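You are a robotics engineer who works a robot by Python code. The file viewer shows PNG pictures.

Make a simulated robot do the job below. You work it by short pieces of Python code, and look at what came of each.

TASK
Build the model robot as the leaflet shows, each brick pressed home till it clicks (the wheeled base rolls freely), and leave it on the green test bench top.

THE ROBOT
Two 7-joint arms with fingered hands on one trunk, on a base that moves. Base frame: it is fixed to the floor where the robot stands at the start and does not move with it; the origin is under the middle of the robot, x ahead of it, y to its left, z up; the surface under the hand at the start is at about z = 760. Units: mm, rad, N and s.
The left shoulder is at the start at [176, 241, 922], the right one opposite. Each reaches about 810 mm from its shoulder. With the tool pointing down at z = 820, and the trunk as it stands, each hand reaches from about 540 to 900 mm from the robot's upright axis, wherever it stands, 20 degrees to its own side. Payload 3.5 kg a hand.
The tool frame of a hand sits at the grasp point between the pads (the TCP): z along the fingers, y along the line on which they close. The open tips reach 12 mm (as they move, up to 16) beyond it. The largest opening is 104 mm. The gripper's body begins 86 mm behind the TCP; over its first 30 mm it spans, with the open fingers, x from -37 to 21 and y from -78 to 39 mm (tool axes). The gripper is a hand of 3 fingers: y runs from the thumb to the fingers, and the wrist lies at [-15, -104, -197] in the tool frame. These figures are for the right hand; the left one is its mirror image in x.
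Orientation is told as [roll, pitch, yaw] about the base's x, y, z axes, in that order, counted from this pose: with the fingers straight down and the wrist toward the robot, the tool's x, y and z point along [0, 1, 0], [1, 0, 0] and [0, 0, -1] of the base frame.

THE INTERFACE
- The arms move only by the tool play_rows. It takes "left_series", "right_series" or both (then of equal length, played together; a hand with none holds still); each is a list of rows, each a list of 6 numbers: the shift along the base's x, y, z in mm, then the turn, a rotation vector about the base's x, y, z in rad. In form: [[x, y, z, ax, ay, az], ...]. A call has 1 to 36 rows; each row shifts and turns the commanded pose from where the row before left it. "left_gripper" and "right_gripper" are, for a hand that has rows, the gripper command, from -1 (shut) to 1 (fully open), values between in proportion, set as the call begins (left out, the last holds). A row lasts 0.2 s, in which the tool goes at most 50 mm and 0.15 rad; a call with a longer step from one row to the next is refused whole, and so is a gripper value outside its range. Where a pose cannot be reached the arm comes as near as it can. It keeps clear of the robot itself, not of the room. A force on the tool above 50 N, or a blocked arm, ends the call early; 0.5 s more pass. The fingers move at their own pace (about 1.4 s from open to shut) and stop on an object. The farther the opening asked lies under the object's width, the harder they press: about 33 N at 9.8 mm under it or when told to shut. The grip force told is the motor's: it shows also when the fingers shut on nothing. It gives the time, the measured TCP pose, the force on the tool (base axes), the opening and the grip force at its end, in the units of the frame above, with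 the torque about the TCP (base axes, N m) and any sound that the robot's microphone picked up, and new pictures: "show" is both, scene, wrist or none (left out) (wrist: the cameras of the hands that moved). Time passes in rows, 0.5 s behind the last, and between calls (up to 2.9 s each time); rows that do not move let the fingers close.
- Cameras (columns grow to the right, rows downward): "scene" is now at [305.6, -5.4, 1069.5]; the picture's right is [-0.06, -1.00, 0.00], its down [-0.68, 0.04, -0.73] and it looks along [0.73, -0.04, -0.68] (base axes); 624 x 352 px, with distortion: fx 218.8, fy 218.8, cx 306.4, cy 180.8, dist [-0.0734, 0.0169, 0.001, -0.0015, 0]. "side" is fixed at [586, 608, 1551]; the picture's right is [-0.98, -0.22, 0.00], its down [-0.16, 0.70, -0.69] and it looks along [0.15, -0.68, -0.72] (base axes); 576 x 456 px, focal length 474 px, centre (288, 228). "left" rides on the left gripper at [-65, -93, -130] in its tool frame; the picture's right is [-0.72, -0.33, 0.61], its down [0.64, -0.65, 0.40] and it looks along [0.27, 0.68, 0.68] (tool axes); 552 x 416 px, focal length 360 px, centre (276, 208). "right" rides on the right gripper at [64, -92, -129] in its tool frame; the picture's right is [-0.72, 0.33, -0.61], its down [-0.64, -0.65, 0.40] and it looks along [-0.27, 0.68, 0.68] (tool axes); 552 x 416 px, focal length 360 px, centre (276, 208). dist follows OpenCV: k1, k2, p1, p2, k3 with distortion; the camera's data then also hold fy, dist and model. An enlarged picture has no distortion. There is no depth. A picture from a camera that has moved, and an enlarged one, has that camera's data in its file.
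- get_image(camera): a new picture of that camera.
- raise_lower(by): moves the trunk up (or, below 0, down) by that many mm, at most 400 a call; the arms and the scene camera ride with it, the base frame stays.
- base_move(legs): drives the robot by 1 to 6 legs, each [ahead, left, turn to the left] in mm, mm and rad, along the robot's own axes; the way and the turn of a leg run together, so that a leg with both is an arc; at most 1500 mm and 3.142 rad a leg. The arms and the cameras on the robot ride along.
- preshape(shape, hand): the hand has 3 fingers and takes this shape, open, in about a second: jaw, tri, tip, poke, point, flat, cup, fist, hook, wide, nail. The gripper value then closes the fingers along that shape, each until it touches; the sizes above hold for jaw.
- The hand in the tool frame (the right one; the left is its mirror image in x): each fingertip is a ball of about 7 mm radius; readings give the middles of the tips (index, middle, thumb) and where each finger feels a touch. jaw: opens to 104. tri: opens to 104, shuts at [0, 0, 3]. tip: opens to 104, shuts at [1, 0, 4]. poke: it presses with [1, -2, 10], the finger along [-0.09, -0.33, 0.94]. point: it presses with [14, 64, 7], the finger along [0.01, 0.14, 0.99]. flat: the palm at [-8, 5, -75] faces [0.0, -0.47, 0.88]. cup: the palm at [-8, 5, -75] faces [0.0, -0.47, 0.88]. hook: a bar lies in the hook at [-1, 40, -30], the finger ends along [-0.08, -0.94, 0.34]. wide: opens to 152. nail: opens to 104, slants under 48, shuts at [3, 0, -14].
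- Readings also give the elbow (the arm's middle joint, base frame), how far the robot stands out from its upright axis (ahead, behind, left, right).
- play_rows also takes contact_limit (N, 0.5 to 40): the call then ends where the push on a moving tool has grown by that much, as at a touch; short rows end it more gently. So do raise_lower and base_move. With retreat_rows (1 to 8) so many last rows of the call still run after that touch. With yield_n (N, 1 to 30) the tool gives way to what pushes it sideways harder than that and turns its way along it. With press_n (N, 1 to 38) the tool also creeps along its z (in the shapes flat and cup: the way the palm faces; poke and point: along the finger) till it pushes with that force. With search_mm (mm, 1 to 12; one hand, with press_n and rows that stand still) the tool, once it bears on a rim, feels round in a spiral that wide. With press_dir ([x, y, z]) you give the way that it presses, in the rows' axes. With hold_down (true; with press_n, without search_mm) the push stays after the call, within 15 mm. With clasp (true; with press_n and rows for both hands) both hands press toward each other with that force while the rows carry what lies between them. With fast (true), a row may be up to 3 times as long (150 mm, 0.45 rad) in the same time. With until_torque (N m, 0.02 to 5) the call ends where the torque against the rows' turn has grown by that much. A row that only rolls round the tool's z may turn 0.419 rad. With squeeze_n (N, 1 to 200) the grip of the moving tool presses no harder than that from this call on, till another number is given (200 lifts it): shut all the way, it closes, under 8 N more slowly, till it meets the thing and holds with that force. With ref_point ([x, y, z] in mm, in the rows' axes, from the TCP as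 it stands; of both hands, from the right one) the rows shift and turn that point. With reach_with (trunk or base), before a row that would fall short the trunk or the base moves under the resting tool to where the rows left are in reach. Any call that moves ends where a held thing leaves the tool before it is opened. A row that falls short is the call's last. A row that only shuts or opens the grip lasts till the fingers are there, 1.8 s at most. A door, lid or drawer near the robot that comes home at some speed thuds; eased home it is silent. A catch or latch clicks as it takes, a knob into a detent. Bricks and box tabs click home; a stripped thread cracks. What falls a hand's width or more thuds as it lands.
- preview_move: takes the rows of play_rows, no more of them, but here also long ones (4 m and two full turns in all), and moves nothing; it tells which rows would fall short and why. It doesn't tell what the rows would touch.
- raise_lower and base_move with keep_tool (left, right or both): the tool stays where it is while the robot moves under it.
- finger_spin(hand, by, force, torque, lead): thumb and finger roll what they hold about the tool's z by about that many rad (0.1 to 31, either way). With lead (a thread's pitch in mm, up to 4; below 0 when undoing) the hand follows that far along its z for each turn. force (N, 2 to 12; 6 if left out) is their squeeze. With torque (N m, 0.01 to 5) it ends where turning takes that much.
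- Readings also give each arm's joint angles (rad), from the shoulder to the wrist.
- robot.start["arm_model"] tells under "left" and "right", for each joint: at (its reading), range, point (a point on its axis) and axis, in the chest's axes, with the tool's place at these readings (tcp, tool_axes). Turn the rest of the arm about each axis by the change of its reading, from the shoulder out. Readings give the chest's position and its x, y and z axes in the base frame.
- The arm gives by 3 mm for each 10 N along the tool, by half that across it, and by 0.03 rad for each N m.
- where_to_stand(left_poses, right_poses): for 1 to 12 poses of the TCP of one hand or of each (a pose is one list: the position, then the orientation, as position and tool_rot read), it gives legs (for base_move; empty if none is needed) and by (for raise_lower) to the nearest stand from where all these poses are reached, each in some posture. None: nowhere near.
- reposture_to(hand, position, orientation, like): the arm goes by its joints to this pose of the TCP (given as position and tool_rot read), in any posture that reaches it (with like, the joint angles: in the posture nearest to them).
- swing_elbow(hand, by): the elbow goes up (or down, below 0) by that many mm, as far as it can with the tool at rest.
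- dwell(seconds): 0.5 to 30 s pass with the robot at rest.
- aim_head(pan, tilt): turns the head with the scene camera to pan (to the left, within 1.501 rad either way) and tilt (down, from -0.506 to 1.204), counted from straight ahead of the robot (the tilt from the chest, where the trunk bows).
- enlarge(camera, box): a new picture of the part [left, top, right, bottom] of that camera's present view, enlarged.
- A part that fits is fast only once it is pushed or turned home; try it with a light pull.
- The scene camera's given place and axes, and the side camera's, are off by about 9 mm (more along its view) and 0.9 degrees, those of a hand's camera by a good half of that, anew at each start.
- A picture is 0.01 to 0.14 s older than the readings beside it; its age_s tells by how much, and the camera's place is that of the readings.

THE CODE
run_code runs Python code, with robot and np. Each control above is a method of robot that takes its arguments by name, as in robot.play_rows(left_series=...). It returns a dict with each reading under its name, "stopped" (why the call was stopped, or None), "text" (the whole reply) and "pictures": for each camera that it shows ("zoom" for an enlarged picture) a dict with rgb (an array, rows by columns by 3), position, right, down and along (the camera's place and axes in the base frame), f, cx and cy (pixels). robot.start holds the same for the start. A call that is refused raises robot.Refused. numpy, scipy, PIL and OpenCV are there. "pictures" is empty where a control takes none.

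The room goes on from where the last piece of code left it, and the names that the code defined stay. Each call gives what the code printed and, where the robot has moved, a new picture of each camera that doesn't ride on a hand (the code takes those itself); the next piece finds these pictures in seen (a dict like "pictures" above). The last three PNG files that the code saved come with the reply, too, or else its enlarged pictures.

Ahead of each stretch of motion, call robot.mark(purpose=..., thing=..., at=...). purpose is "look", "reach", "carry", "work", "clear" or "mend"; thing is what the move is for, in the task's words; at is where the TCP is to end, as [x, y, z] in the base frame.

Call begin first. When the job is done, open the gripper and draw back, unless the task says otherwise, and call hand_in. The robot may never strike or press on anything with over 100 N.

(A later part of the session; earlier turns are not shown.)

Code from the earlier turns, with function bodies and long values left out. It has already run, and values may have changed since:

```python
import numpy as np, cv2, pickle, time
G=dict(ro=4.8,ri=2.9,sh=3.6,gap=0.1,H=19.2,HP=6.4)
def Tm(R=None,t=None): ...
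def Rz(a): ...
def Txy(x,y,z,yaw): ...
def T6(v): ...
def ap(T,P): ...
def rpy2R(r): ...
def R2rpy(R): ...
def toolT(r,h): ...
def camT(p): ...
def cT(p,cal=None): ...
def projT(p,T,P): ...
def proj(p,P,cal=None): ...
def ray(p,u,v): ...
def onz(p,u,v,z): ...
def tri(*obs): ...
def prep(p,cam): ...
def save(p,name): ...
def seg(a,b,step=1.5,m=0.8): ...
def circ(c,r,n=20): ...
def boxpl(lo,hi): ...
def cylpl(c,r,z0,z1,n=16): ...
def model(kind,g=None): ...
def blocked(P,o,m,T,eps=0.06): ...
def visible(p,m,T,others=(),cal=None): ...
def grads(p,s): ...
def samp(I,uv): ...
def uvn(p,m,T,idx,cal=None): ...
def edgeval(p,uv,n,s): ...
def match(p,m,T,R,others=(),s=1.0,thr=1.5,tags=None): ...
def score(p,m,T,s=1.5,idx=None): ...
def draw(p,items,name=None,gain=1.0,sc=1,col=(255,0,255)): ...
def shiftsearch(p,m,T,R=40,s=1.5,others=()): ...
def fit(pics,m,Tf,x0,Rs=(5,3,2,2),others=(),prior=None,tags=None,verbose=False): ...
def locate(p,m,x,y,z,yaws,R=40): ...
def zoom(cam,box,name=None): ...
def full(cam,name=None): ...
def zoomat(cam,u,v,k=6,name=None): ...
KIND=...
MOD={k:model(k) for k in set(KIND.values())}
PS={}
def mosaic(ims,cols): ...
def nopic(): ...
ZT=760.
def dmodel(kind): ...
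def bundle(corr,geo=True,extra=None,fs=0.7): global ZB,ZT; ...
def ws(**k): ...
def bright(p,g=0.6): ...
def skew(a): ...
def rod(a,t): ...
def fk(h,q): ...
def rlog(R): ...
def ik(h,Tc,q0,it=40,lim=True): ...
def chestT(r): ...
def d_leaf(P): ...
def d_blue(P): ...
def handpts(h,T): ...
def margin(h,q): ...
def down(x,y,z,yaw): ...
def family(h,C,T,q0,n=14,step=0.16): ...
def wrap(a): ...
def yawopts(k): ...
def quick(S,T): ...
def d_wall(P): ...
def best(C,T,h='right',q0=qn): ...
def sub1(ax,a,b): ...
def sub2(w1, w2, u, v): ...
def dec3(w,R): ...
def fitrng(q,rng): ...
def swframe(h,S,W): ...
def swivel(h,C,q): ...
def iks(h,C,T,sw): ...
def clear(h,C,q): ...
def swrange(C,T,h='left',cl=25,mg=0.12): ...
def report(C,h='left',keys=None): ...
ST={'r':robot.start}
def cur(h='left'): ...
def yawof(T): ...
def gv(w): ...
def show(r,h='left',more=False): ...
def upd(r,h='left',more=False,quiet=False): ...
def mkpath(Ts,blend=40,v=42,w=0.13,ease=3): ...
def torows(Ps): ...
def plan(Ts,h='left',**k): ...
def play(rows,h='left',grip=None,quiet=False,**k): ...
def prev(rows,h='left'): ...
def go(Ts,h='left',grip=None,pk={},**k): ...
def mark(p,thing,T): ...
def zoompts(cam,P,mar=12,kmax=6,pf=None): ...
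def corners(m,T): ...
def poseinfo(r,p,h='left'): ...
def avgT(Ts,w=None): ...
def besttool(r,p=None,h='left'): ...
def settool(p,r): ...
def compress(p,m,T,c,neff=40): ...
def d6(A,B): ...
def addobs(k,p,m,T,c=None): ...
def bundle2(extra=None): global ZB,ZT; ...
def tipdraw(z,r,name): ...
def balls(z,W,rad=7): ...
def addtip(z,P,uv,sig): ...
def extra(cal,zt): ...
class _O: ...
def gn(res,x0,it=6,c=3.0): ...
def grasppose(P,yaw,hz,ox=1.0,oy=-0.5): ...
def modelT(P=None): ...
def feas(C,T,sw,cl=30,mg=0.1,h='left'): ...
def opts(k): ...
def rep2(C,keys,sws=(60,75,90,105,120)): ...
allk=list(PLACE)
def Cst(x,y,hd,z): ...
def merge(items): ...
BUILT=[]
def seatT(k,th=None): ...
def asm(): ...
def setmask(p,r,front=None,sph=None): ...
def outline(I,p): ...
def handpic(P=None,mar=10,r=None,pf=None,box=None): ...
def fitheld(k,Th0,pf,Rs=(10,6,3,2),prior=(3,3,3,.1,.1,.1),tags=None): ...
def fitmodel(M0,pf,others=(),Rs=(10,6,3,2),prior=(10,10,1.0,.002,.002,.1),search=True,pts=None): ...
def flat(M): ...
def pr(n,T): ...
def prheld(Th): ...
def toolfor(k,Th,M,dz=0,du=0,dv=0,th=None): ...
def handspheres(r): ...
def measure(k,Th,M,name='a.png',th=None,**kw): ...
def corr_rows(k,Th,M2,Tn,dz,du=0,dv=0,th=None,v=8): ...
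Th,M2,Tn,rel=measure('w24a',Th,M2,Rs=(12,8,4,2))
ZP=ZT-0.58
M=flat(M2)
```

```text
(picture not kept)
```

```python
lib7=r'''
NAME={'w24a':'white 2x4 brick','w24b':'white 2x4 brick','w24c':'white 2x4 brick','w24d':'white 2x4 brick','slope':'white slope brick','b24':'blue 2x4 plate','b44':'blue 4x4 plate','g22':'grey 2x2 brick','o1':'orange round brick','o2':'orange round brick','red':'red round brick','tile':'black 2x2 tile','w22a':'white 2x2 brick','w22b':'white 2x2 brick','k22a':'black 2x2 plate','k22b':'black 2x2 plate','g24':'grey 2x4 brick','y22':'yellow 2x2 brick','k12a':'black 1x2 brick','k12b':'black 1x2 brick'}
def up(T,dz): T=T.copy(); T[2,3]+=dz; return T
def checkpath(Ps,sw=None,h='left'):
    """predicted clearances along tool poses at the present (or given) elbow angle"""
    r=ST['r']; C=chestT(r); q=np.array(r[h+'_joint angles']); sw=swivel(h,C,q) if sw is None else np.radians(sw); out=[]
    for T in Ps:
        c=iks(h,C,T,sw)
        if not c: out.append([-999,0,0,-9]); continue
        q=min(c,key=lambda a:np.abs(a-q).sum()); out.append([*clear(h,C,q),margin(h,q)])
    out=np.array(out); return 'min leaf %.0f wall %.0f blue %.0f joint margin %.2f; end %s'%(*out.min(0),out[-1].round(1))
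def seepart(k,name='a.png',zs=0.4,tags=(0,2,3,4)):
    m=MOD[KIND[k]]; pf=handpic(); z=handpic(corners(m,Txy(*PS[k])),mar=18,pf=pf); setmask(z,ST['r'])
    xx,i0=locate(z,m,*PS[k][:3],PS[k][3]+(np.radians([-1.5,0,1.5]) if m['typ']!='r' else np.zeros(1)),R=30)
    x,info=fit([z],m,lambda v:Txy(*v),[xx[0],xx[1],PS[k][2],xx[2]],Rs=(3,2),prior=[50,50,zs/4,1 if m['typ']!='r' else 1e-3],tags=tags)
    print(k,'seen',x[:3].round(1),'d',(x[:3]-PS[k][:3]).round(1),'dyaw',np.degrees(x[3]-PS[k][3]).round(1),{a:round(b,2) for a,b in info.items()})
    if name: save(outline(draw(z,[(m,Txy(*x))],gain=0.75),z),name)
    return x,pf['tool']
def nearyaw(P,want,step): return P[3]+np.round((np.radians(want)-P[3])/step)*step
def heldguess(Tg,P,yaw): return np.linalg.inv(Tg)@Txy(P[0],P[1],P[2],yaw)
def unload(f0=1.5):
    F=ST['r']['left_force'][2]; d=max(0,(F-f0)/1.65)
    return play([[0,0,d/2,0,0,0]]*2)
'''
open('lib7.py','w').write(lib7); exec(lib7)
k='w24b'; a=nearyaw(PS[k],36,np.pi); Tg=grasppose(PS[k],a,17,ox=1.2)
T0=cur(); Ps=plan([up(T0,55),up(Tg,75),up(Tg,35)],blend=35); print(checkpath(Ps))
rows=torows(Ps); print(prev(rows))
mark('clear',NAME['w24a'],up(T0,55))
r=play([[0]*6]*2,grip=gv(82),quiet=True)
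mark('reach',NAME[k],Tg)
r=play(rows)
P,Tn=seepart(k)
```

```text
min leaf 140 wall 143 blue 70 joint margin 0.23; end [1.439e+02 3.207e+02 6.990e+01 3.000e-01]
every row is in reach
t23.1 stop=None pos[684.6, 223.1, 809.3] rot[ 0.2  0.7 36.6] F[0.0, 0.7, 0.0] M[-0.02, -0.01, 0.02] w83.0 gf0.2
   tips [[-5.6, 48.1, 3.7], [11.7, 48.3, 4.2], [0.4, -49.1, 3.0]] q [ 0.63  0.85 -1.12  2.17  0.19 -1.72  1.74] sw112 mg0.29 clr [143. 323.  70.]
   | left joints allow a turn about the tool's z of: [1.396, -1.047]
w24b seen [684.3 223.7 759.6] d [-1.6 -0.7  0.4] dyaw -0.0 {'n': 440, 'nvis': 466, 'med': 0.3, 'inl': 0.98}
at 23 s; pictures: scene, side, a.png
```

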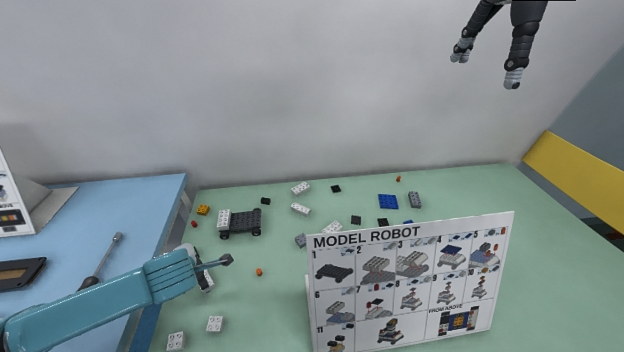

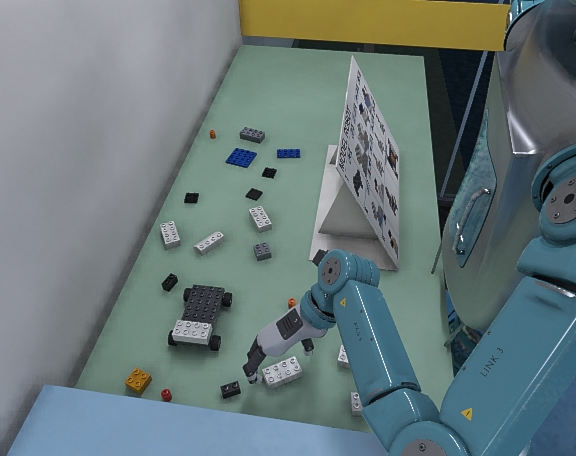

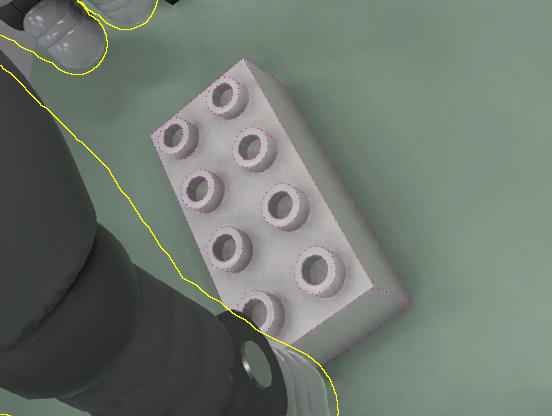

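```python
def sidemodel(M,name=None,cam='side',R=25,mask=None):
    A=asm(); pf=full(cam); P=ap(M,A['P'][::20]); z=zoompts(cam,P,mar=4,pf=pf)
    if mask is not None: z['mask']=mask(z)
    d,s=shiftsearch(z,A,M,R=R); c=P.mean(0); M0=M.copy(); M0[:3,3]+=onz(z,*(proj(z,c)+d),c[2])-c
    x,info=fit([z],A,lambda v:M0@Txy(v[0],v[1],0,v[2]),np.zeros(3),Rs=(6,3,2)); M1=M0@Txy(x[0],x[1],0,x[2])
    pr('side M',M1); print({a:round(b,2) for a,b in info.items()})
    if name: draw(z,[(A,M1)],name,gain=0.7)
    return M1
OFF=np.array([-1.4,-0.5,0.3])
Ms=sidemodel(M,'b.png'); M=Tm(None,OFF)@Ms
def grab(k,P,Tn,a,hz,ox=1.2,oy=-0.5,grip=-1,**kw):
    Tg=grasppose(P,a,hz,ox,oy); mark('reach',NAME[k],Tg)
    play(torows(mkpath([Tn,Tg],v=18,ease=2)),quiet=True); play([[0]*6],grip=grip,**kw)
    return heldguess(Tg,P,a)
Th=grab(k,P,Tn,nearyaw(P,36,np.pi),17.5)
pf=handpic(); Th,z,info=fitheld(k,Th,pf); prheld(Th); print(info)
Tg=toolfor(k,Th,M,12,du=3); T0=cur()
Ps=plan([up(T0,80),up(Tg,45),Tg],blend=40); print(checkpath(Ps)); rows=torows(Ps); print(prev(rows))
mark('carry',NAME[k],toolfor(k,Th,M,0))
r=play(rows)
Th,M2,Tn,rel=measure(k,Th,M)
```

```text
side M [862.95 149.39 791.3 ] [  0.     0.   -85.65]
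{'n': 1808, 'nvis': 1879, 'med': 0.25, 'inl': 0.95}
t26.1 stop=None pos[686.9, 223.5, 776.0] rot[ 0.3  0.1 36.6] F[0.0, -0.5, 0.2] M[0.02, 0.02, 0.0] w50.1 gf33.3
   tips [[-5.3, 33.9, 3.3], [11.4, 34.6, 3.5], [0.4, -37.9, 2.7]] q [ 0.6   0.83 -1.17  2.08  0.12 -1.64  1.78] sw111 mg0.37 clr [150. 321.  66.]
   | left_mean force: [-0.06, 0.15, 0.15]
   | left_touch: [[-5.7, 29.5, 4.6], [11.2, 29.1, 4.1], [-0.1, -34.7, 3.6]]
   | left joints allow a turn about the tool's z of: [1.396, -1.222]
held: tool xyz [ 1.08 -1.33 17.72] rot(part axes) [-0.1  -0.28 -0.2 ]
{'n': 358, 'nvis': 375, 'med': 0.24909413750041887, 'inl': 0.9832402234636871}
min leaf 133 wall 142 blue 67 joint margin 0.21; end [172.3 142.1 148.8   0.8]
every row is in reach
t28.5 stop=None pos[863.5, 160.6, 821.6] rot[-0.2  0.3  4.4] F[0.3, -0.8, 0.3] M[0.02, 0.0, 0.0] w49.5 gf33.1
   tips [[-4.4, 34.0, 4.2], [11.4, 34.6, 3.5], [0.4, -37.9, 2.7]] q [ 0.97  0.6  -1.12  1.55  0.46 -1.17  1.02] sw113 mg0.84 clr [172. 142. 143.]
   | left_touch: [[-4.4, 29.9, 4.4], [11.5, 29.5, 3.9], [-0.4, -34.8, 2.4]]
   | left joints allow a turn about the tool's z of: [1.745, -1.745]
held: tool xyz [ 0.82 -1.58 17.59] rot(part axes) [-0.38 -0.26  0.22]
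M [861.91 148.58 792.4 ] [  0.2    0.14 -85.53]
fits {'n': 377, 'nvis': 379, 'med': 0.25, 'inl': 0.98} {'n': 965, 'nvis': 1020, 'med': 0.26, 'inl': 0.95}
part rel. seat (u,v,z) [ 2.92 -0.02 12.48] [-0.24 -0.68  0.11]
at 28 s; pictures: scene, side, b.png, a.png
```

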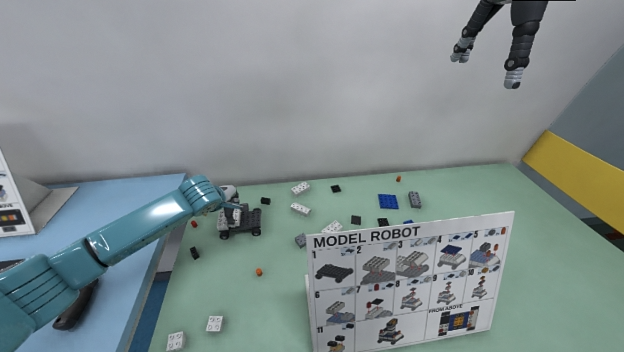

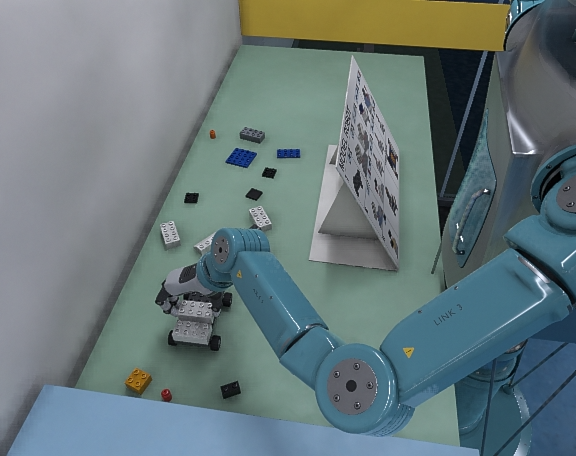

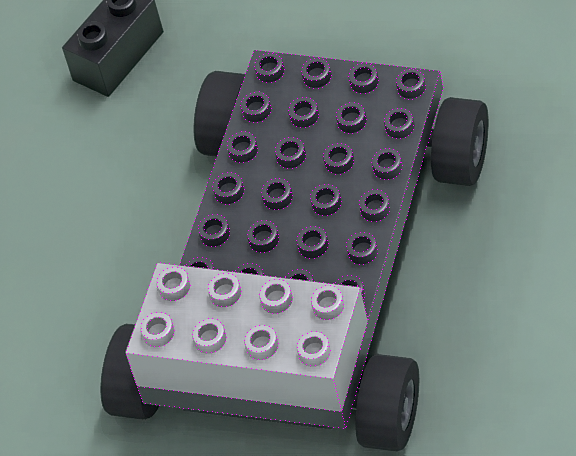

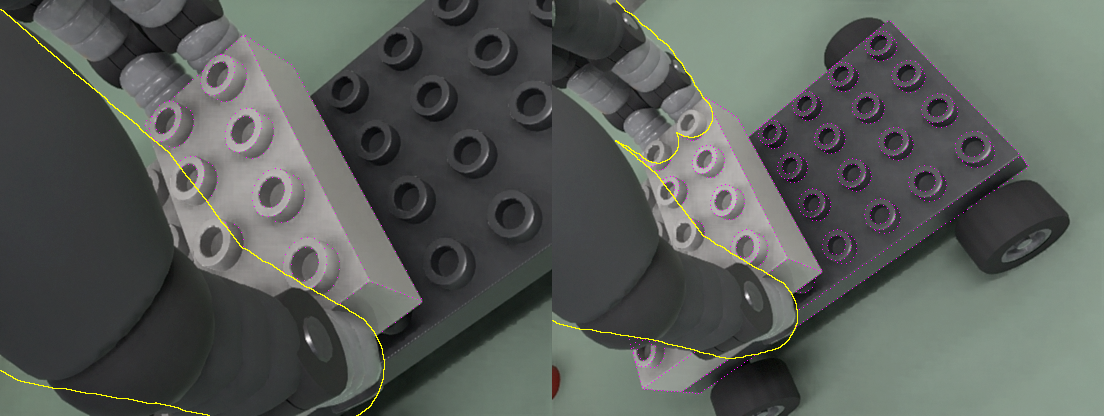

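```python
def seat(k,Th,M2,Tn,rel,f=5,n=4,du=0,dv=0,th=None):
    Tg=toolfor(k,Th,M2,rel[2,3],du,dv,th); row=torows([Tn,Tg]); mark('work',NAME[k],toolfor(k,Th,M2,0,th=th))
    return play(row+[[0]*6]*n,press_n=f,press_dir=[0,0,-1])
r=seat(k,Th,M2,Tn,rel,du=0.2)
Th,M2,Tn,rel=measure(k,Th,M2,Rs=(6,3,2))
```

```text
t29.8 stop=None pos[862.3, 163.5, 813.2] rot[ 0.3 -0.2  4.3] F[0.0, -0.5, 1.6] M[-0.01, 0.0, 0.02] w49.5 gf33.5
   tips [[-4.4, 34.0, 4.2], [11.4, 34.6, 3.5], [0.4, -37.9, 2.7]] q [ 0.95  0.6  -1.13  1.54  0.43 -1.15  1.03] sw113 mg0.86 clr [177. 143. 139.]
   | left_mean force: [-0.02, -0.06, 0.09]
   | left_touch: [[-4.8, 29.3, 4.3], [10.8, 30.0, 4.4], [0.5, -33.6, 3.2]]
   | left joints allow a turn about the tool's z of: [1.745, -1.571]
held: tool xyz [ 0.85 -1.63 17.52] rot(part axes) [-0.26 -0.21  0.21]
M [861.4  148.34 791.98] [  0.2    0.2  -85.47]
fits {'n': 372, 'nvis': 379, 'med': 0.24, 'inl': 0.99} {'n': 926, 'nvis': 983, 'med': 0.26, 'inl': 0.96}
part rel. seat (u,v,z) [-0.39  0.35  3.41] [ 0.32 -0.17 -0.02]
at 30 s; pictures: scene, side, a.png
```

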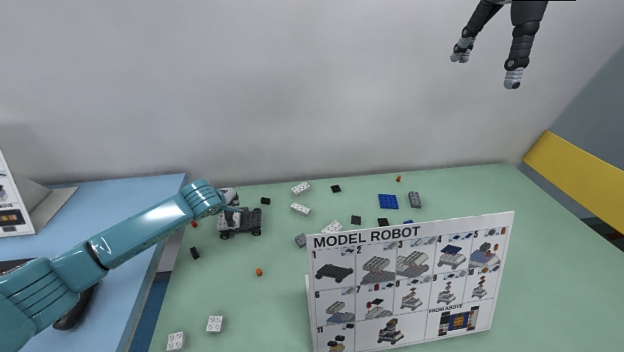

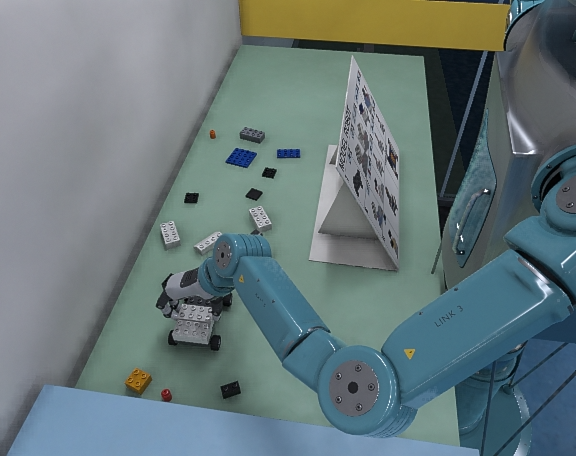

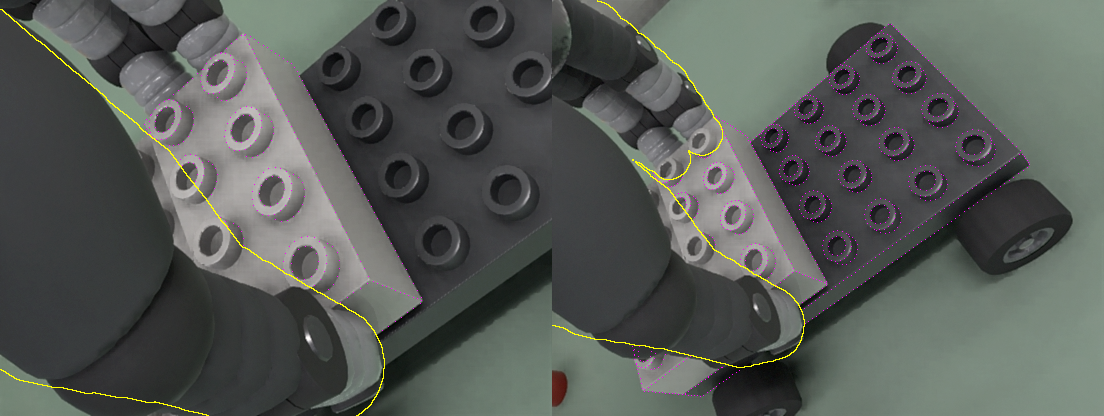

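```python
def press(f,n=7): return play([[0]*6]*n,press_n=f,press_dir=[0,0,-1])
r=press(32,8)
Th,M2,Tn,rel=measure(k,Tm(None,[0,-1,-3])@Th,M2,Rs=(14,8,4,2))
```

```text
t31.6 stop=None pos[863.9, 161.3, 804.5] rot[-0.1 -1.1  4.1] F[-2.8, 0.3, 29.5] M[0.02, 0.06, 0.01] w50.1 gf33.0
   tips [[-4.6, 31.3, 2.9], [11.0, 31.7, 3.0], [0.8, -39.1, 3.0]] q [ 0.94  0.58 -1.13  1.5   0.4  -1.11  1.03] sw114 mg0.90 clr [179. 141. 135.]
   | left_mean force: [-3.16, -0.17, 22.26]
   | left_touch: [[-4.9, 27.6, 2.8], [11.2, 28.2, 2.6], [0.7, -35.7, 3.3]]
   | left joints allow a turn about the tool's z of: [1.571, -1.571]
   | heard: click
held: tool xyz [ 1.27 -3.87 14.02] rot(part axes) [0.43 0.87 0.16]
M [861.13 145.05 791.38] [  0.2    0.21 -85.53]
fits {'n': 347, 'nvis': 350, 'med': 0.24, 'inl': 0.99} {'n': 939, 'nvis': 986, 'med': 0.25, 'inl': 0.97}
part rel. seat (u,v,z) [-0.52  0.63 -0.61] [ 0.1   0.06 -0.13]
at 32 s; pictures: scene, side, a.png
```

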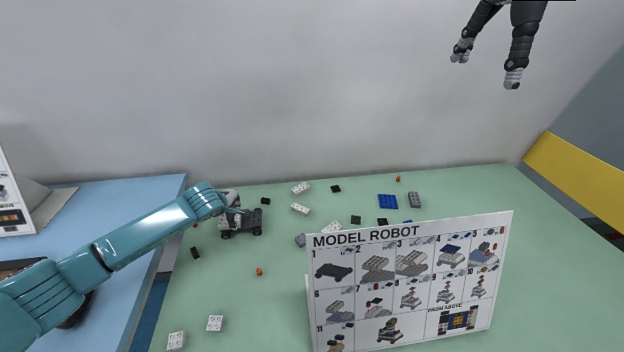

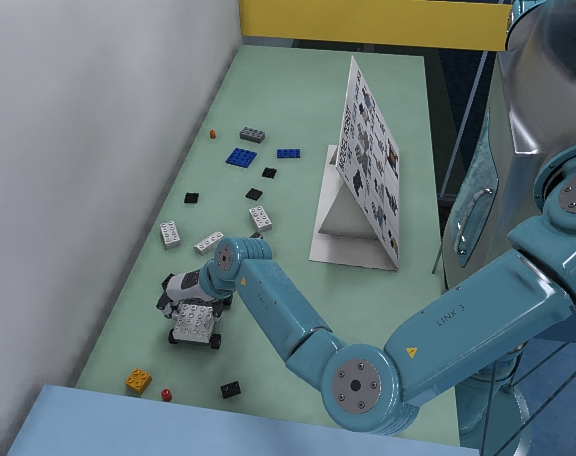

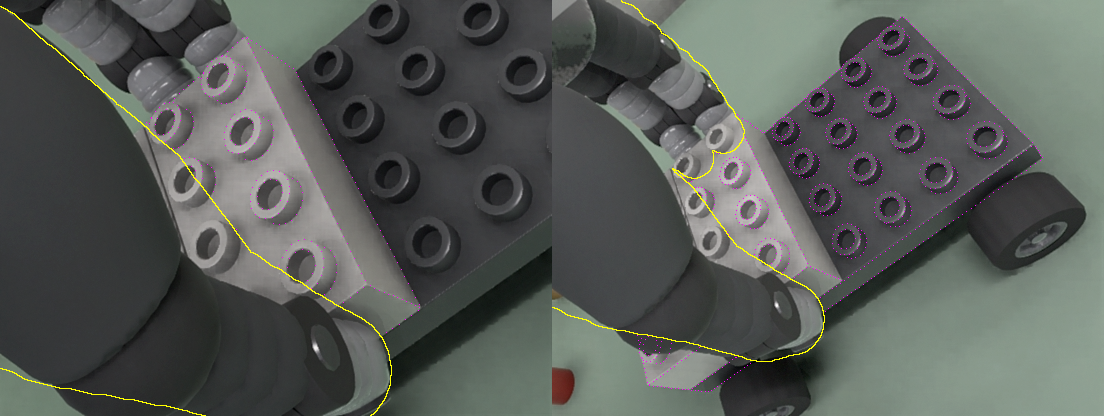

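```python
BUILT.append('w24b'); M=flat(M2)
src=open('lib.py').read()
i0=src.index('def model(');i1=src.index('def blocked(')
ms=src[i0:i1].replace("    return dict(kind=kind,P=np.vstack([e[0] for e in E])","    for e in E: e[0][:,2]=np.maximum(e[0][:,2],0 if kind=='base' else 0.57)\n    return dict(kind=kind,P=np.vstack([e[0] for e in E])")
exec(ms)
for kd in MOD: MOD[kd]=model(kd)
Th,M2,Tn,rel=measure(k,Th,M2,Rs=(4,2),name=None)
def opts(k):
    a=PS[k][3]; kd=KIND[k]
    if kd=='round': return np.radians(np.arange(-90,121,30))
    if kd in('22','p22','tile','p44','p24') or k=='g24': return wrap(a+np.arange(4)*np.pi/2)
    return wrap(a+np.arange(2)*np.pi)
rest=[k_ for k_ in allk if k_ not in BUILT]
rep2(Cst(300,-300,-36,1210),rest,sws=(60,75,90,105,120,135))
rep2(Cst(290,-170,-32,1210),['w24c','slope','b24','b44'],sws=(60,75,90,105,120,135))
nopic()
```

```text
held: tool xyz [ 0.82 -4.54 13.33] rot(part axes) [0.16 1.24 0.27]
M [860.99 145.05 791.58] [ 5.000e-02  1.200e-01 -8.555e+01]
fits {'n': 346, 'nvis': 350, 'med': 0.25, 'inl': 0.98} {'n': 1154, 'nvis': 1225, 'med': 0.26, 'inl': 0.97}
part rel. seat (u,v,z) [-0.06  0.07 -0.1 ] [-0.12 -0.11 -0.01]
shoulder [ 494. -143. 1208.]
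 w24c  -54:XXX...  ||  4:..XXXX/...XXX 94:.XXXXX/..XXX. -86:XXXXXX/XXXXXX
 slope 57:XXX... -123:XXXX..  ||  4:..XXXX/...XXX 94:.XXXXX/..XX.. -86:XXXXXX/.XXXXX
 b24   -167:XXXX.. -77:XXX...  ||  4:..XXXX/...XXX 94:.XXXXX/..XXXX
 b44   81:XXX... -99:XXX... -9:XXX...  ||  4:..XXXX/...XXX 94:.XXXXX/..XX.. -86:....../.XXXXX
 g22   -148:XXXX.. -58:.XXXXX  ||  4:..XXXX/...XXX 94:.XXXXX/..XX.. -86:....../.XXXXX
 o1    -90:..XXXX -60:..XXXX -30:..XXXX 0:..XXXX 30:..XXXX 120:..X...  ||  4:..XXXX/...XXX 94:.XXXX./..X... -86:.XXXXX/..XXXX
 o2    -30:XXXX.. 0:XXXX..  ||  4:..XXXX/...XXX 94:.XXXX./..XX.. -86:XXXXXX/.XXXXX
 w24d  -56:XXXX..  ||  4:..XXXX/...XXX 94:.XXXXX/..XXXX
 red     ||  4:...XXX/...XXX 94:..XXXX/...XX.
 tile  75:.XX... 165:XXX... -105:XXX... -15:XX....  ||  4:..XXXX/...XXX 94:..XXXX/..XXXX
 w22a  87:..XXXX -93:..XX.. -3:..XXXX  ||  4:...XXX/...XXX 94:..XXXX/..XX.. -86:XXXXXX/..XXX.
 k22a  177:XXXX.. -93:XXX... -3:XXX...  ||  4:...XXX/...XXX 94:..XXX./...... -86:XXXXXX/..XXX.
 w22b  11:..XXXX 101:..XXXX  ||  4:...XXX/...XXX 94:..XX../...... -86:XXXXXX/..XXX.
 k22b  11:XXX... -79:XXXX..  ||  4:...XXX/...XXX 94:..XX../...... -86:.XXXX./...XX.
 g24   -102:XXXX.. -12:XXX...  ||  4:...XXX/...XXX 94:..XX../...... -86:..XXX./...XX.
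 y22     ||  4:...XXX/....XX 94:...X../...... -86:..XXX./...X..
 k12a  75:XXXX..  ||  4:...XXX/....XX 94:..XX../...... -86:.XXXX./...X..
 k12b  32:..XXXX  ||  4:...XXX/....XX -86:...XX./...X..
shoulder [ 472.   -0. 1208.]
 w24c  -54:XXXXXX  ||  4:.XXXXX/..XXXX 94:XXX.../.XX... -86:XXXXXX/.XXXXX
 slope 57:XXXXXX -123:XXXXXX  ||  4:.XXXXX/..XXXX 94:XXX.../.X.... -86:XXXXXX/.XXXXX
 b24   -77:XXX...  ||  4:..XXXX/...XXX 94:XXXX../.XX... -86:XXXXXX/.XXXXX
 b44   -9:XXX...  ||  4:..XXXX/..XXXX 94:XXX.../.XX... -86:XXXXXX/..XXXX
at 32 s; pictures: z.png
```

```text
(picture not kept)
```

```python
def release(k,w,n=2):
    mark('clear',NAME[k],up(cur(),50)); unload(); return play([[0]*6]*n,grip=gv(w),quiet=True)
def offP(k): P=PS[k].copy(); P[:3]+=OFF; return P
def travel(k,Tg,vias,grip=None,blend=40,hov=35,purpose='reach',minleaf=25):
    Ps=plan(list(vias)+[up(Tg,hov)],blend=blend); s=checkpath(Ps); print(s); rows=torows(Ps); t=prev(rows)
    if not t.startswith('every row'): print('NOT MOVED',t); return None
    if -900<float(s.split()[2])<minleaf: print('NOT MOVED: leaflet'); return None
    mark(purpose,NAME[k],Tg); return play(rows,grip=grip)
release('w24b',82)
k='w24c'; a=nearyaw(PS[k],-54,np.pi); Tg=grasppose(offP(k),a,17.5)
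r=travel(k,Tg,[up(cur(),60),up(Tg,75)])
P,Tn=seepart(k)
```

```text
t32.5 stop=None pos[863.1, 163.9, 805.6] rot[ 0.6 -0.7  4.2] F[2.6, -0.4, 3.6] M[0.04, -0.21, 0.03] w49.4 gf33.6
   tips [[-4.3, 32.8, 3.3], [11.0, 31.7, 3.0], [0.8, -39.1, 3.0]] q [ 0.94  0.59 -1.12  1.52  0.4  -1.13  1.03] sw114 mg0.88 clr [179. 142. 134.]
   | left_touch: [[-5.1, 28.0, 4.2], [10.7, 28.0, 3.5], [0.1, -35.3, 3.7]]
   | left joints allow a turn about the tool's z of: [1.745, -1.571]
min leaf 48 wall 142 blue 134 joint margin 0.38; end [ 53.8 217.6 211.2   0.4]
t37.8 stop=None pos[817.8, -139.7, 809.4] rot[  0.2   0.8 -53.3] F[0.1, -0.5, -0.2] M[-0.01, -0.02, -0.01] w79.0 gf0.0
   tips [[-6.1, 48.0, 4.4], [10.8, 47.6, 4.8], [0.5, -48.4, 2.6]] q [ 1.14 -0.03 -1.36  1.01  0.91 -0.83  0.12] sw117 mg0.37 clr [ 50. 219. 209.]
   | left joints allow a turn about the tool's z of: [0.524, -1.222]
w24c seen [ 820.7 -137.8  760.5] d [-1.   0.8  1.4] dyaw 0.2 {'n': 418, 'nvis': 448, 'med': 0.26, 'inl': 0.99}
at 38 s; pictures: scene, side, a.png
```

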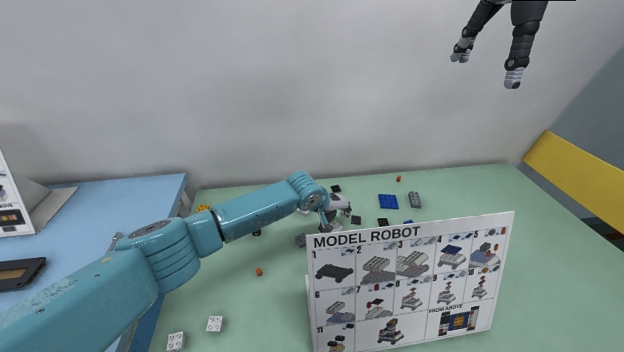

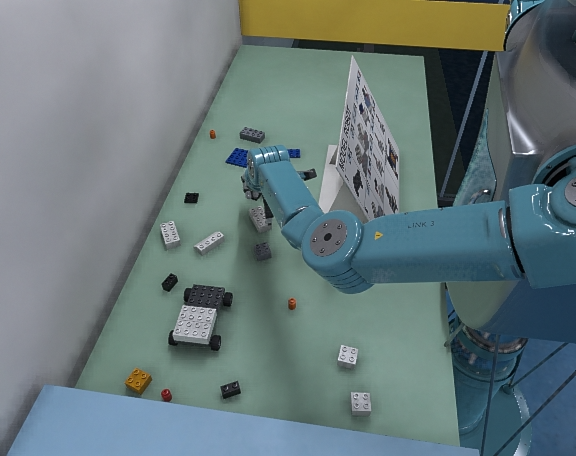

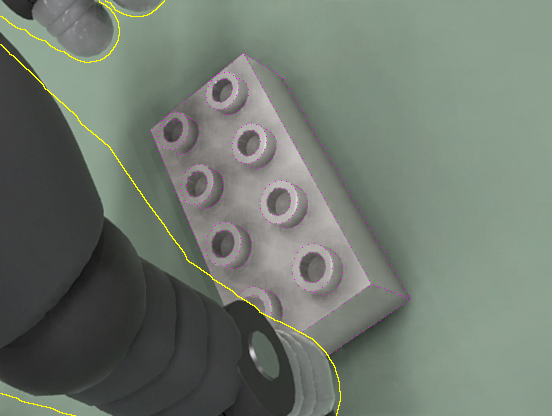

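```python
def carry(k,Th,M,dz=12,du=0,dv=0,lift=80,above=45,vias=None,th=None,blend=40,minleaf=25):
    Tg=toolfor(k,Th,M,dz,du,dv,th); T0=cur()
    Ps=plan((vias if vias is not None else [up(T0,lift)])+[up(Tg,above),Tg],blend=blend); s=checkpath(Ps); print(s); rows=torows(Ps); t=prev(rows)
    if not t.startswith('every row'): print('NOT MOVED',t); return None
    if -900<float(s.split()[2])<minleaf: print('NOT MOVED: leaflet'); return None
    mark('carry',NAME[k],toolfor(k,Th,M,0,th=th)); return play(rows)
Ms=sidemodel(M); M=Tm(None,OFF)@Ms
Th=grab(k,P,Tn,nearyaw(P,-54,np.pi),17.5)
pf=handpic(); Th,z,info=fitheld(k,Th,pf); prheld(Th); print(info)
r=carry(k,Th,M,du=3)
Th,M2,Tn,rel=measure(k,Th,M)
```

```text
side M [862.41 148.95 791.3 ] [  0.     0.   -85.42]
{'n': 1952, 'nvis': 2020, 'med': 0.26, 'inl': 0.92}
t40.0 stop=None pos[819.2, -137.4, 778.1] rot[  0.   -0.2 -53.9] F[-0.6, 0.3, 0.6] M[-0.01, 0.0, 0.02] w57.3 gf33.7
   tips [[-5.3, 36.1, 4.3], [11.3, 37.3, 4.0], [-0.1, -36.2, 3.2]] q [ 1.16 -0.04 -1.51  0.92  1.03 -0.67  0.1 ] sw108 mg0.36 clr [ 56. 219. 213.]
   | left_mean force: [0.05, 0.01, -0.07]
   | left_touch: [[-6.1, 31.7, 4.0], [11.2, 32.2, 4.0], [0.1, -31.2, 3.6]]
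   | left joints allow a turn about the tool's z of: [0.0, -1.222]
held: tool xyz [ 1.55  0.42 18.87] rot(part axes) [0.78 0.1  0.03]
{'n': 348, 'nvis': 377, 'med': 0.3359361196674274, 'inl': 0.9051724137931034}
min leaf 45 wall 145 blue 156 joint margin 0.36; end [151.5 144.5 155.7   0.8]
t43.1 stop=None pos[862.2, 126.1, 822.4] rot[-0.9  0.2  4.8] F[0.3, 0.0, -0.7] M[-0.01, 0.01, 0.01] w50.1 gf32.7
   tips [[-5.3, 36.1, 4.3], [11.3, 37.3, 4.0], [-0.1, -36.2, 3.2]] q [ 1.11  0.56 -1.33  1.53  0.5  -1.15  1.19] sw106 mg0.85 clr [150. 145. 164.]
   | left_touch: [[-6.5, 31.9, 3.6], [11.0, 31.7, 3.4], [-0.1, -31.2, 3.2]]
   | left joints allow a turn about the tool's z of: [1.745, -1.571]
held: tool xyz [ 1.47  0.22 18.44] rot(part axes) [ 0.91 -0.16 -0.43]
M [860.23 148.28 792.16] [  0.16   0.3  -85.3 ]
fits {'n': 366, 'nvis': 373, 'med': 0.25, 'inl': 0.98} {'n': 845, 'nvis': 924, 'med': 0.29, 'inl': 0.96}
part rel. seat (u,v,z) [ 4.75 -0.12 12.67] [-0.2  -0.42 -0.43]
at 43 s; pictures: scene, side, a.png
```

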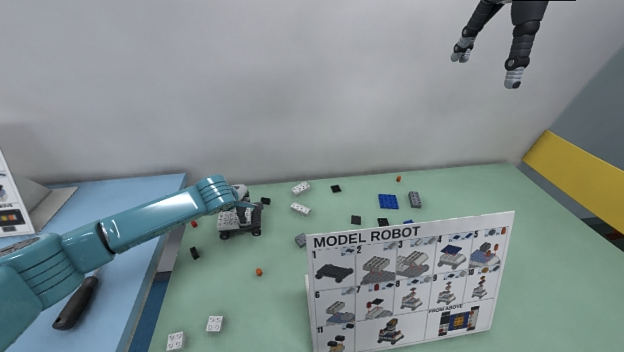

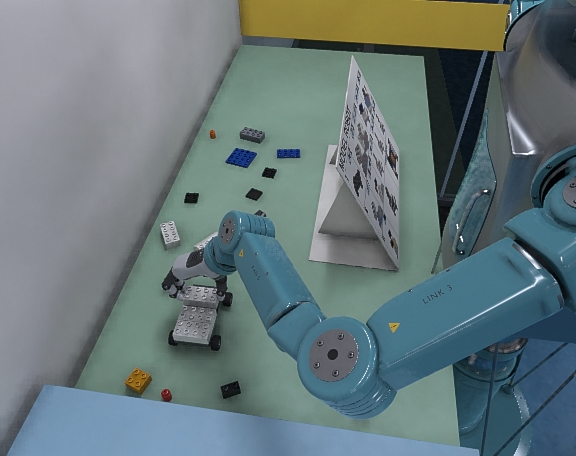

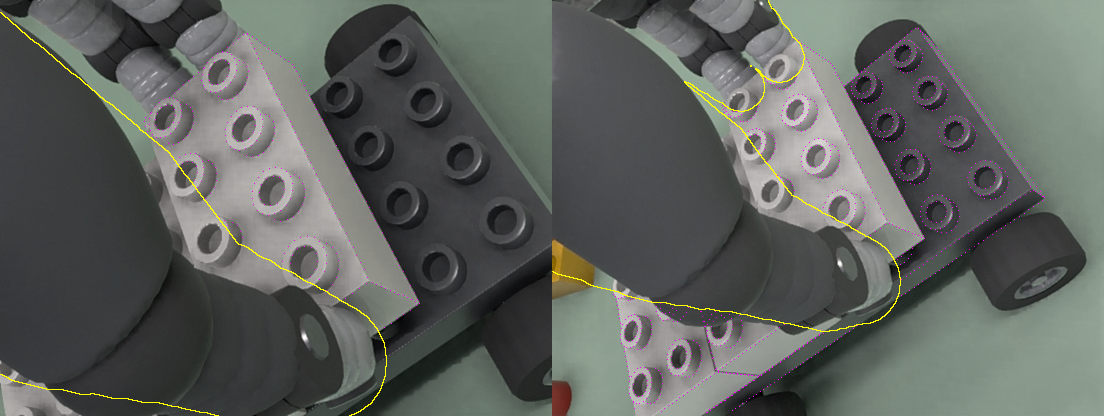

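```python
def ok(rel,tol=0.7,zmax=4.6): return abs(rel[0,3])<tol and abs(rel[1,3])<tol and rel[2,3]<zmax and abs(np.arctan2(rel[1,0],rel[0,0]))<0.02
r=seat(k,Th,M2,Tn,rel,du=0.1,n=4)
Th,M2,Tn,rel=measure(k,Th,M2,Rs=(6,3,2),name=None)
if ok(rel):
    r=press(32,8)
    Th,M2,Tn,rel=measure(k,Tm(None,[0,-2,-3.5])@Th,M2,Rs=(14,8,4,2))
```

```text
t44.4 stop=None pos[862.3, 131.8, 812.6] rot[-0.6 -0.3  4.8] F[-1.0, 0.4, 2.2] M[0.01, 0.04, 0.02] w50.3 gf33.5
   tips [[-5.3, 36.1, 4.3], [10.8, 36.0, 3.5], [-1.4, -35.9, 2.5]] q [ 1.09  0.56 -1.34  1.52  0.47 -1.13  1.2 ] sw106 mg0.87 clr [155. 145. 158.]
   | left_mean force: [0.06, 0.15, 0.42]
   | left_touch: [[-6.7, 33.3, 4.0], [11.4, 31.9, 4.5], [-0.9, -31.3, 3.0]]
   | left joints allow a turn about the tool's z of: [1.745, -1.571]
held: tool xyz [ 1.08  0.19 18.49] rot(part axes) [ 0.89 -0.13  0.36]
M [860.93 147.9  791.79] [  0.24   0.29 -85.03]
fits {'n': 353, 'nvis': 372, 'med': 0.25, 'inl': 0.98} {'n': 829, 'nvis': 877, 'med': 0.27, 'inl': 0.95}
part rel. seat (u,v,z) [-0.03 -0.07  3.71] [ 0.3  -0.02  0.11]
t46.2 stop=None pos[864.2, 127.5, 807.2] rot[-0.9 -1.1  5. ] F[-6.5, -0.4, 29.3] M[0.02, 0.08, 0.01] w50.3 gf33.3
   tips [[-6.5, 34.4, 2.8], [11.8, 34.2, 4.1], [0.4, -38.0, 3.0]] q [ 1.07  0.54 -1.33  1.48  0.44 -1.11  1.21] sw106 mg0.90 clr [158. 144. 152.]
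   | left_mean force: [-4.77, -0.44, 22.15]
   | left_touch: [[-6.2, 31.0, 4.3], [10.6, 29.5, 3.1], [-0.7, -35.0, 3.2]]
   | left joints allow a turn about the tool's z of: [0.698, -1.396]
   | heard: click
held: tool xyz [ 1.18 -2.04 14.76] rot(part axes) [ 0.92  1.12 -0.13]
M [860.83 144.59 792.37] [  0.21   0.27 -85.02]
fits {'n': 364, 'nvis': 365, 'med': 0.25, 'inl': 0.96} {'n': 813, 'nvis': 861, 'med': 0.28, 'inl': 0.95}
part rel. seat (u,v,z) [-0.05  0.14 -0.16] [-0.18 -0.29 -0.09]
at 46 s; pictures: scene, side, a.png
```

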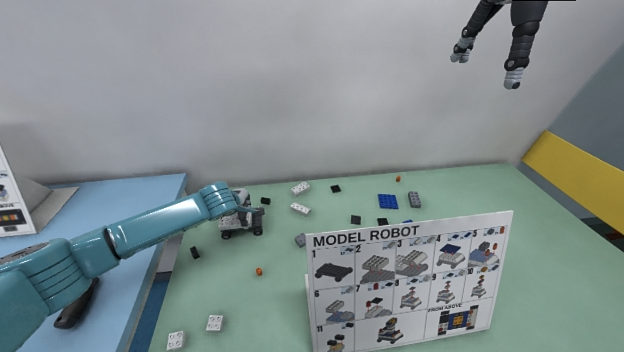

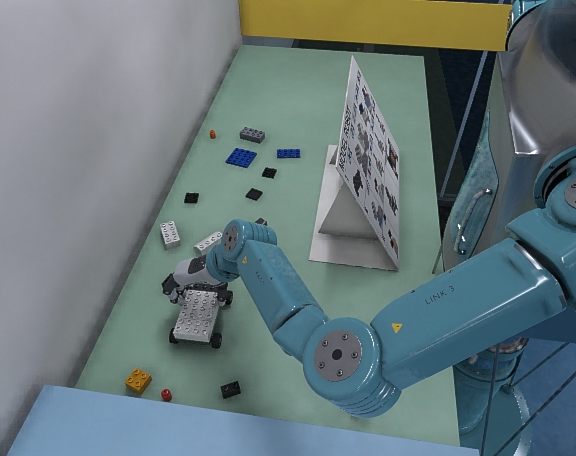

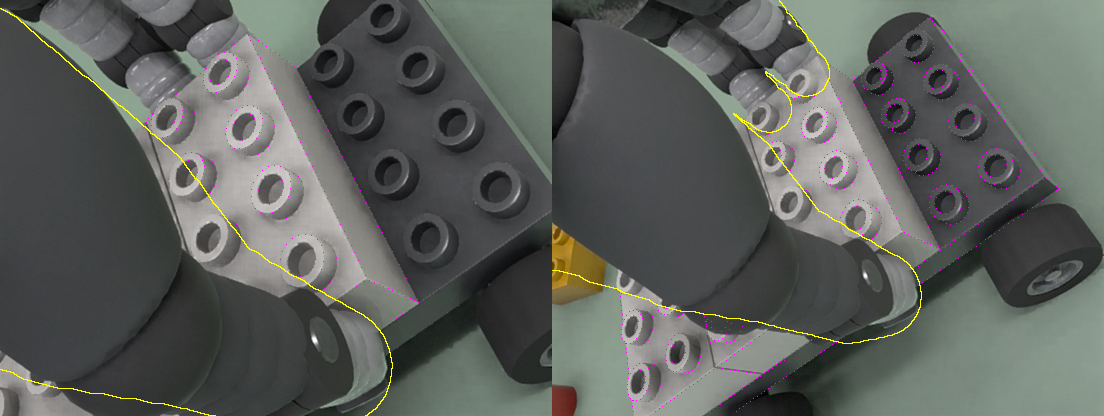

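```python
BUILT.append(k); M=flat(M2)
def drive(x,y,hd,**kw):
    X,Y,Hd=ST['r']['robot x, y, heading']; d=Rz(-Hd)@np.array([x-X,y-Y,0]); t=np.radians(hd)-Hd
    # a leg with a turn is an arc: its way is told along the turning axes
    s=1.0 if abs(t)<1e-6 else (t/2)/np.sin(t/2); l=Rz(-t/2)@d*s
    print('leg',l[:2].round(0),round(t,3)); return upd(robot.base_move(legs=[[float(l[0]),float(l[1]),float(t)]],**kw),more=True)
def ridden(T,x,y,hd):
    X,Y,Hd=ST['r']['robot x, y, heading']; return Txy(x,y,0,np.radians(hd))@np.linalg.inv(Txy(X,Y,0,Hd))@T
release(k,82)
k='slope'; a=nearyaw(PS[k],57,2*np.pi); Tg=grasppose(offP(k),a,15.5,ox=-0.8)
T0=cur(); T1=down(T0[0,3]+5,T0[1,3]+10,T0[2,3]+75,np.radians(30))
pr('after turn',ridden(T1,285,-58,-18))
r=go([up(T0,35),T1],blend=20)
mark('reach',NAME[k],Tg)
r=drive(285,-58,-18)
nopic()
```

```text
t47.2 stop=None pos[863.7, 129.9, 806.9] rot[-0.8 -0.8  5. ] F[0.9, 0.2, 2.8] M[0.03, -0.2, 0.0] w49.7 gf33.3
   tips [[-6.5, 34.4, 2.8], [11.6, 34.8, 2.9], [0.6, -36.7, 3.6]] q [ 1.07  0.55 -1.32  1.5   0.44 -1.12  1.2 ] sw106 mg0.89 clr [159. 144. 152.]
   | left_touch: [[-6.9, 30.6, 3.6], [11.3, 30.8, 3.0], [-0.4, -32.7, 3.2]]
   | left joints allow a turn about the tool's z of: [1.745, -1.571]
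after turn [896.85 -76.29 878.6 ] [180.     0.   102.11]
t50.7 stop=None pos[867.9, 140.0, 880.7] rot[-0.1  0.3 30. ] F[-0.6, -0.1, 0.8] M[-0.01, 0.04, -0.01] w80.3 gf0.0
   tips [[-6.2, 48.9, 4.3], [10.7, 47.8, 4.3], [-0.5, -48.7, 2.4]] q [ 1.17  0.47 -1.23  1.54  0.46 -1.58  1.49] sw112 mg0.43 clr [149. 144. 174.]
   | left joints allow a turn about the tool's z of: [2.269, -1.222]
leg [ 10. -27.] -0.312
t52.4 stop=None pos[896.1, -72.1, 880.6] rot[ 0.   0.3 12.3] F[0.9, 0.0, 0.1] M[-0.01, 0.0, 0.02] w80.3 gf0.1
   tips [[-6.2, 48.9, 4.3], [10.7, 47.8, 4.3], [-0.5, -48.7, 2.4]] q [ 1.17  0.47 -1.24  1.54  0.46 -1.58  1.49] sw112 mg0.43 clr [ 91. 123. 222.]
   | t: 52.4
   | trunk travel left (down, up): [-304.0, 450.0]
   | robot x, y, heading: [287.0, -57.5, -0.311]
   | stands out: [647.0, 240.0, 424.0, 514.0]
   | chest position: [329.9, -71.7, 1210.7]
   | chest axes: [[0.945, -0.3027, -0.1239], [0.3051, 0.9523, 0.0003], [0.1179, -0.0381, 0.9923]]
   | head pan, tilt: [-0.058, 0.745]
at 52 s; pictures: scene, side, z.png
```

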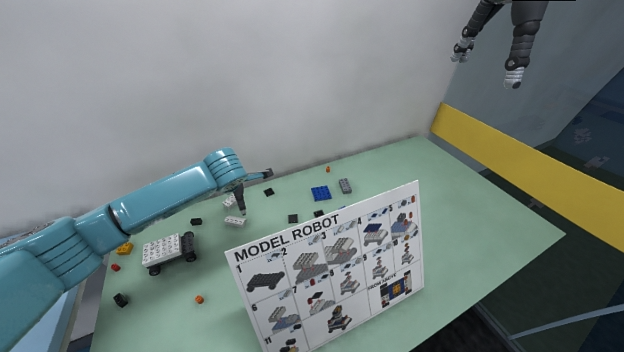

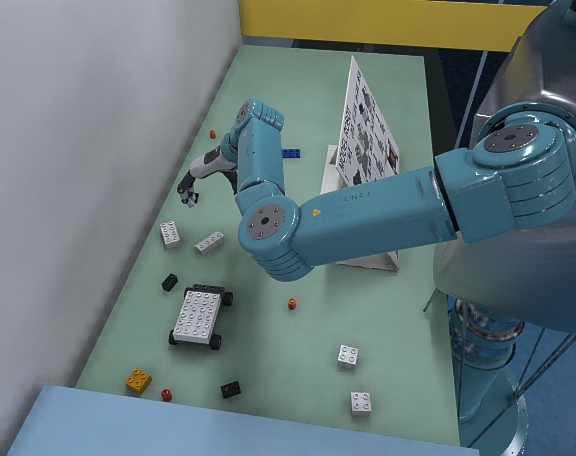

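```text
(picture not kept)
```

```python
Ms=sidemodel(M)
r=travel(k,Tg,[])
P,Tn=seepart(k)
```

```text
side M [862.36 147.62 791.3 ] [  0.     0.   -85.54]
{'n': 2100, 'nvis': 2161, 'med': 0.29, 'inl': 0.9}
min leaf 71 wall 119 blue 222 joint margin 0.30; end [ 71.5 119.7 271.3   0.3]
t54.2 stop=None pos[915.3, -45.5, 807.2] rot[ 0.2  0.1 56.7] F[-0.3, -1.0, -0.5] M[0.07, 0.02, 0.02] w80.3 gf0.1
   tips [[-6.2, 48.9, 4.3], [10.7, 47.8, 4.3], [-0.5, -48.7, 2.4]] q [ 1.11  0.15 -1.13  0.93  0.33 -1.73  1.96] sw122 mg0.28 clr [ 63. 119. 266.]
   | left joints allow a turn about the tool's z of: [1.92, -0.349]
slope seen [914.3 -44.4 757.6] d [-1.7  1.4 -1.6] dyaw 0.2 {'n': 275, 'nvis': 322, 'med': 0.39, 'inl': 0.92}
at 54 s; pictures: scene, side, a.png
```

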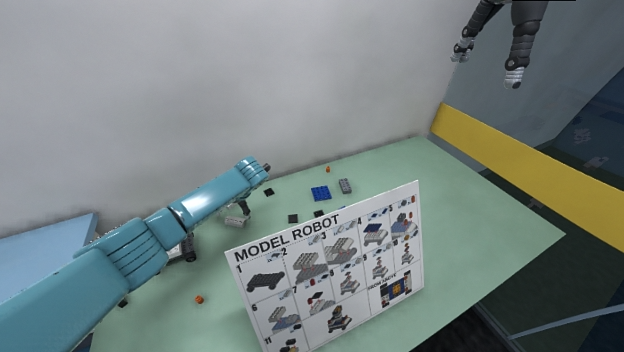

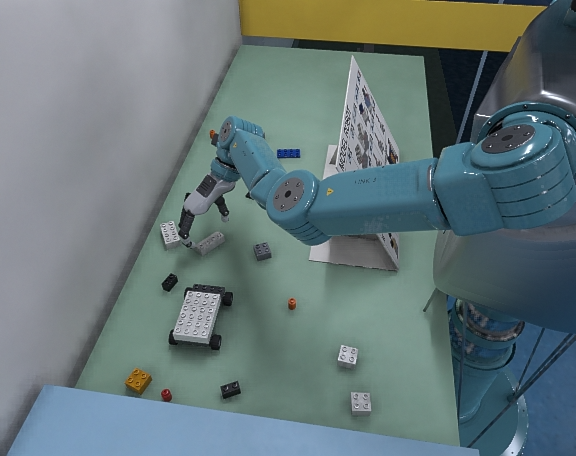

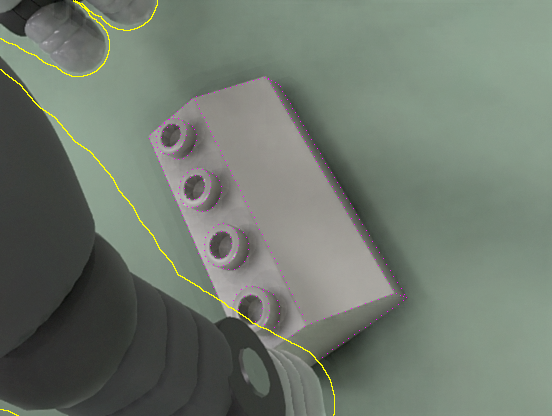

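```python
pf=handpic(); z=handpic(corners(MOD['slope'],Txy(*P)),mar=18,pf=pf); setmask(z,ST['r'])
for lip in (4,5,5.5,6,6.4,7):
  for sy in (-0.25,0.0):
    g=dict(G); g['lip']=lip; g['sy']=sy; m=model('slope',g)
    x,info=fit([z],m,lambda v:Txy(*v),P,Rs=(4,2,2),prior=[50,50,5,1])
    print(lip,sy,x[:3].round(2),round(info['med'],3),round(info['inl'],3))
nopic()
```

```text
4 -0.25 [914.38 -45.   758.32] 0.304 0.944
4 0.0 [914.38 -45.02 758.35] 0.304 0.935
5 -0.25 [914.36 -44.89 758.19] 0.307 0.919
5 0.0 [914.38 -44.94 758.26] 0.31 0.917
5.5 -0.25 [914.36 -44.8  758.1 ] 0.364 0.87
5.5 0.0 [914.37 -44.78 758.08] 0.378 0.851
6 -0.25 [914.33 -44.65 757.91] 0.44 0.858
6 0.0 [914.33 -44.67 757.93] 0.464 0.834
6.4 -0.25 [914.3  -44.67 757.93] 0.409 0.969
6.4 0.0 [914.31 -44.61 757.87] 0.45 0.963
7 -0.25 [914.32 -44.86 758.12] 0.249 0.959
7 0.0 [914.33 -44.85 758.12] 0.252 0.951
at 54 s; pictures: z.png
```

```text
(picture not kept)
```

```python
G['lip']=7.1; G['sy']=-0.1; MOD['slope']=model('slope')
P,Tn=seepart(k,name=None)
OFF=np.array([-1.6,0.3,0.0]); M=Tm(None,OFF)@Ms
Th=grab(k,P,Tn,nearyaw(P,57,2*np.pi),16,ox=-0.3)
pf=handpic(); Th,z,info=fitheld(k,Th,pf); prheld(Th); print(info)
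r=carry(k,Th,M,du=3.5,lift=70,above=35)
Th,M2,Tn,rel=measure(k,Th,M)
```

```text
slope seen [914.3 -44.9 758.1] d [-1.7  0.9 -1. ] dyaw 0.3 {'n': 279, 'nvis': 321, 'med': 0.25, 'inl': 0.95}
t56.7 stop=None pos[915.2, -43.9, 774.8] rot[-0.2  0.  57.1] F[0.2, 0.5, 0.0] M[0.03, 0.03, 0.04] w56.4 gf32.9
   tips [[-6.2, 38.0, 4.0], [10.5, 37.1, 3.8], [0.0, -35.9, 2.6]] q [ 1.08  0.11 -1.14  0.8   0.3  -1.62  1.98] sw122 mg0.39 clr [ 54. 119. 270.]
   | left_mean force: [-0.04, 0.08, 0.07]
   | left_touch: [[-5.1, 32.4, 4.7], [11.0, 33.5, 3.6], [-0.3, -31.7, 3.5]]
   | left joints allow a turn about the tool's z of: [1.745, -0.175]
held: tool xyz [1.000e-02 4.300e-01 1.588e+01] rot(part axes) [ 0.46  0.17 -0.39]
{'n': 206, 'nvis': 242, 'med': 0.23671830296007929, 'inl': 0.9660194174757282}
min leaf 54 wall 119 blue 104 joint margin 0.17; end [135.5 144.5 104.    0.6]
t59.5 stop=None pos[863.9, 99.8, 819.2] rot[-0.3 -0.3  4.6] F[0.5, -0.3, 0.2] M[0.03, -0.01, 0.0] w49.9 gf32.8
   tips [[-6.0, 36.0, 3.6], [11.1, 35.7, 3.7], [0.3, -35.7, 3.1]] q [ 0.88  1.02 -1.2   1.88  0.43 -1.2   1.42] sw96 mg0.64 clr [137. 144. 179.]
   | left_touch: [[-6.0, 31.9, 3.9], [10.6, 31.4, 4.0], [0.3, -30.8, 2.9]]
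   | left joints allow a turn about the tool's z of: [0.873, -2.269]
held: tool xyz [ 0.17  0.03 15.96] rot(part axes) [ 0.88  0.13 -0.55]
M [860.68 147.51 792.2 ] [  0.1    0.15 -85.46]
fits {'n': 208, 'nvis': 239, 'med': 0.31, 'inl': 0.99} {'n': 689, 'nvis': 754, 'med': 0.26, 'inl': 0.92}
part rel. seat (u,v,z) [ 0.77 -0.43 11.67] [ 0.09  0.28 -0.39]
at 60 s; pictures: scene, side, a.png
```

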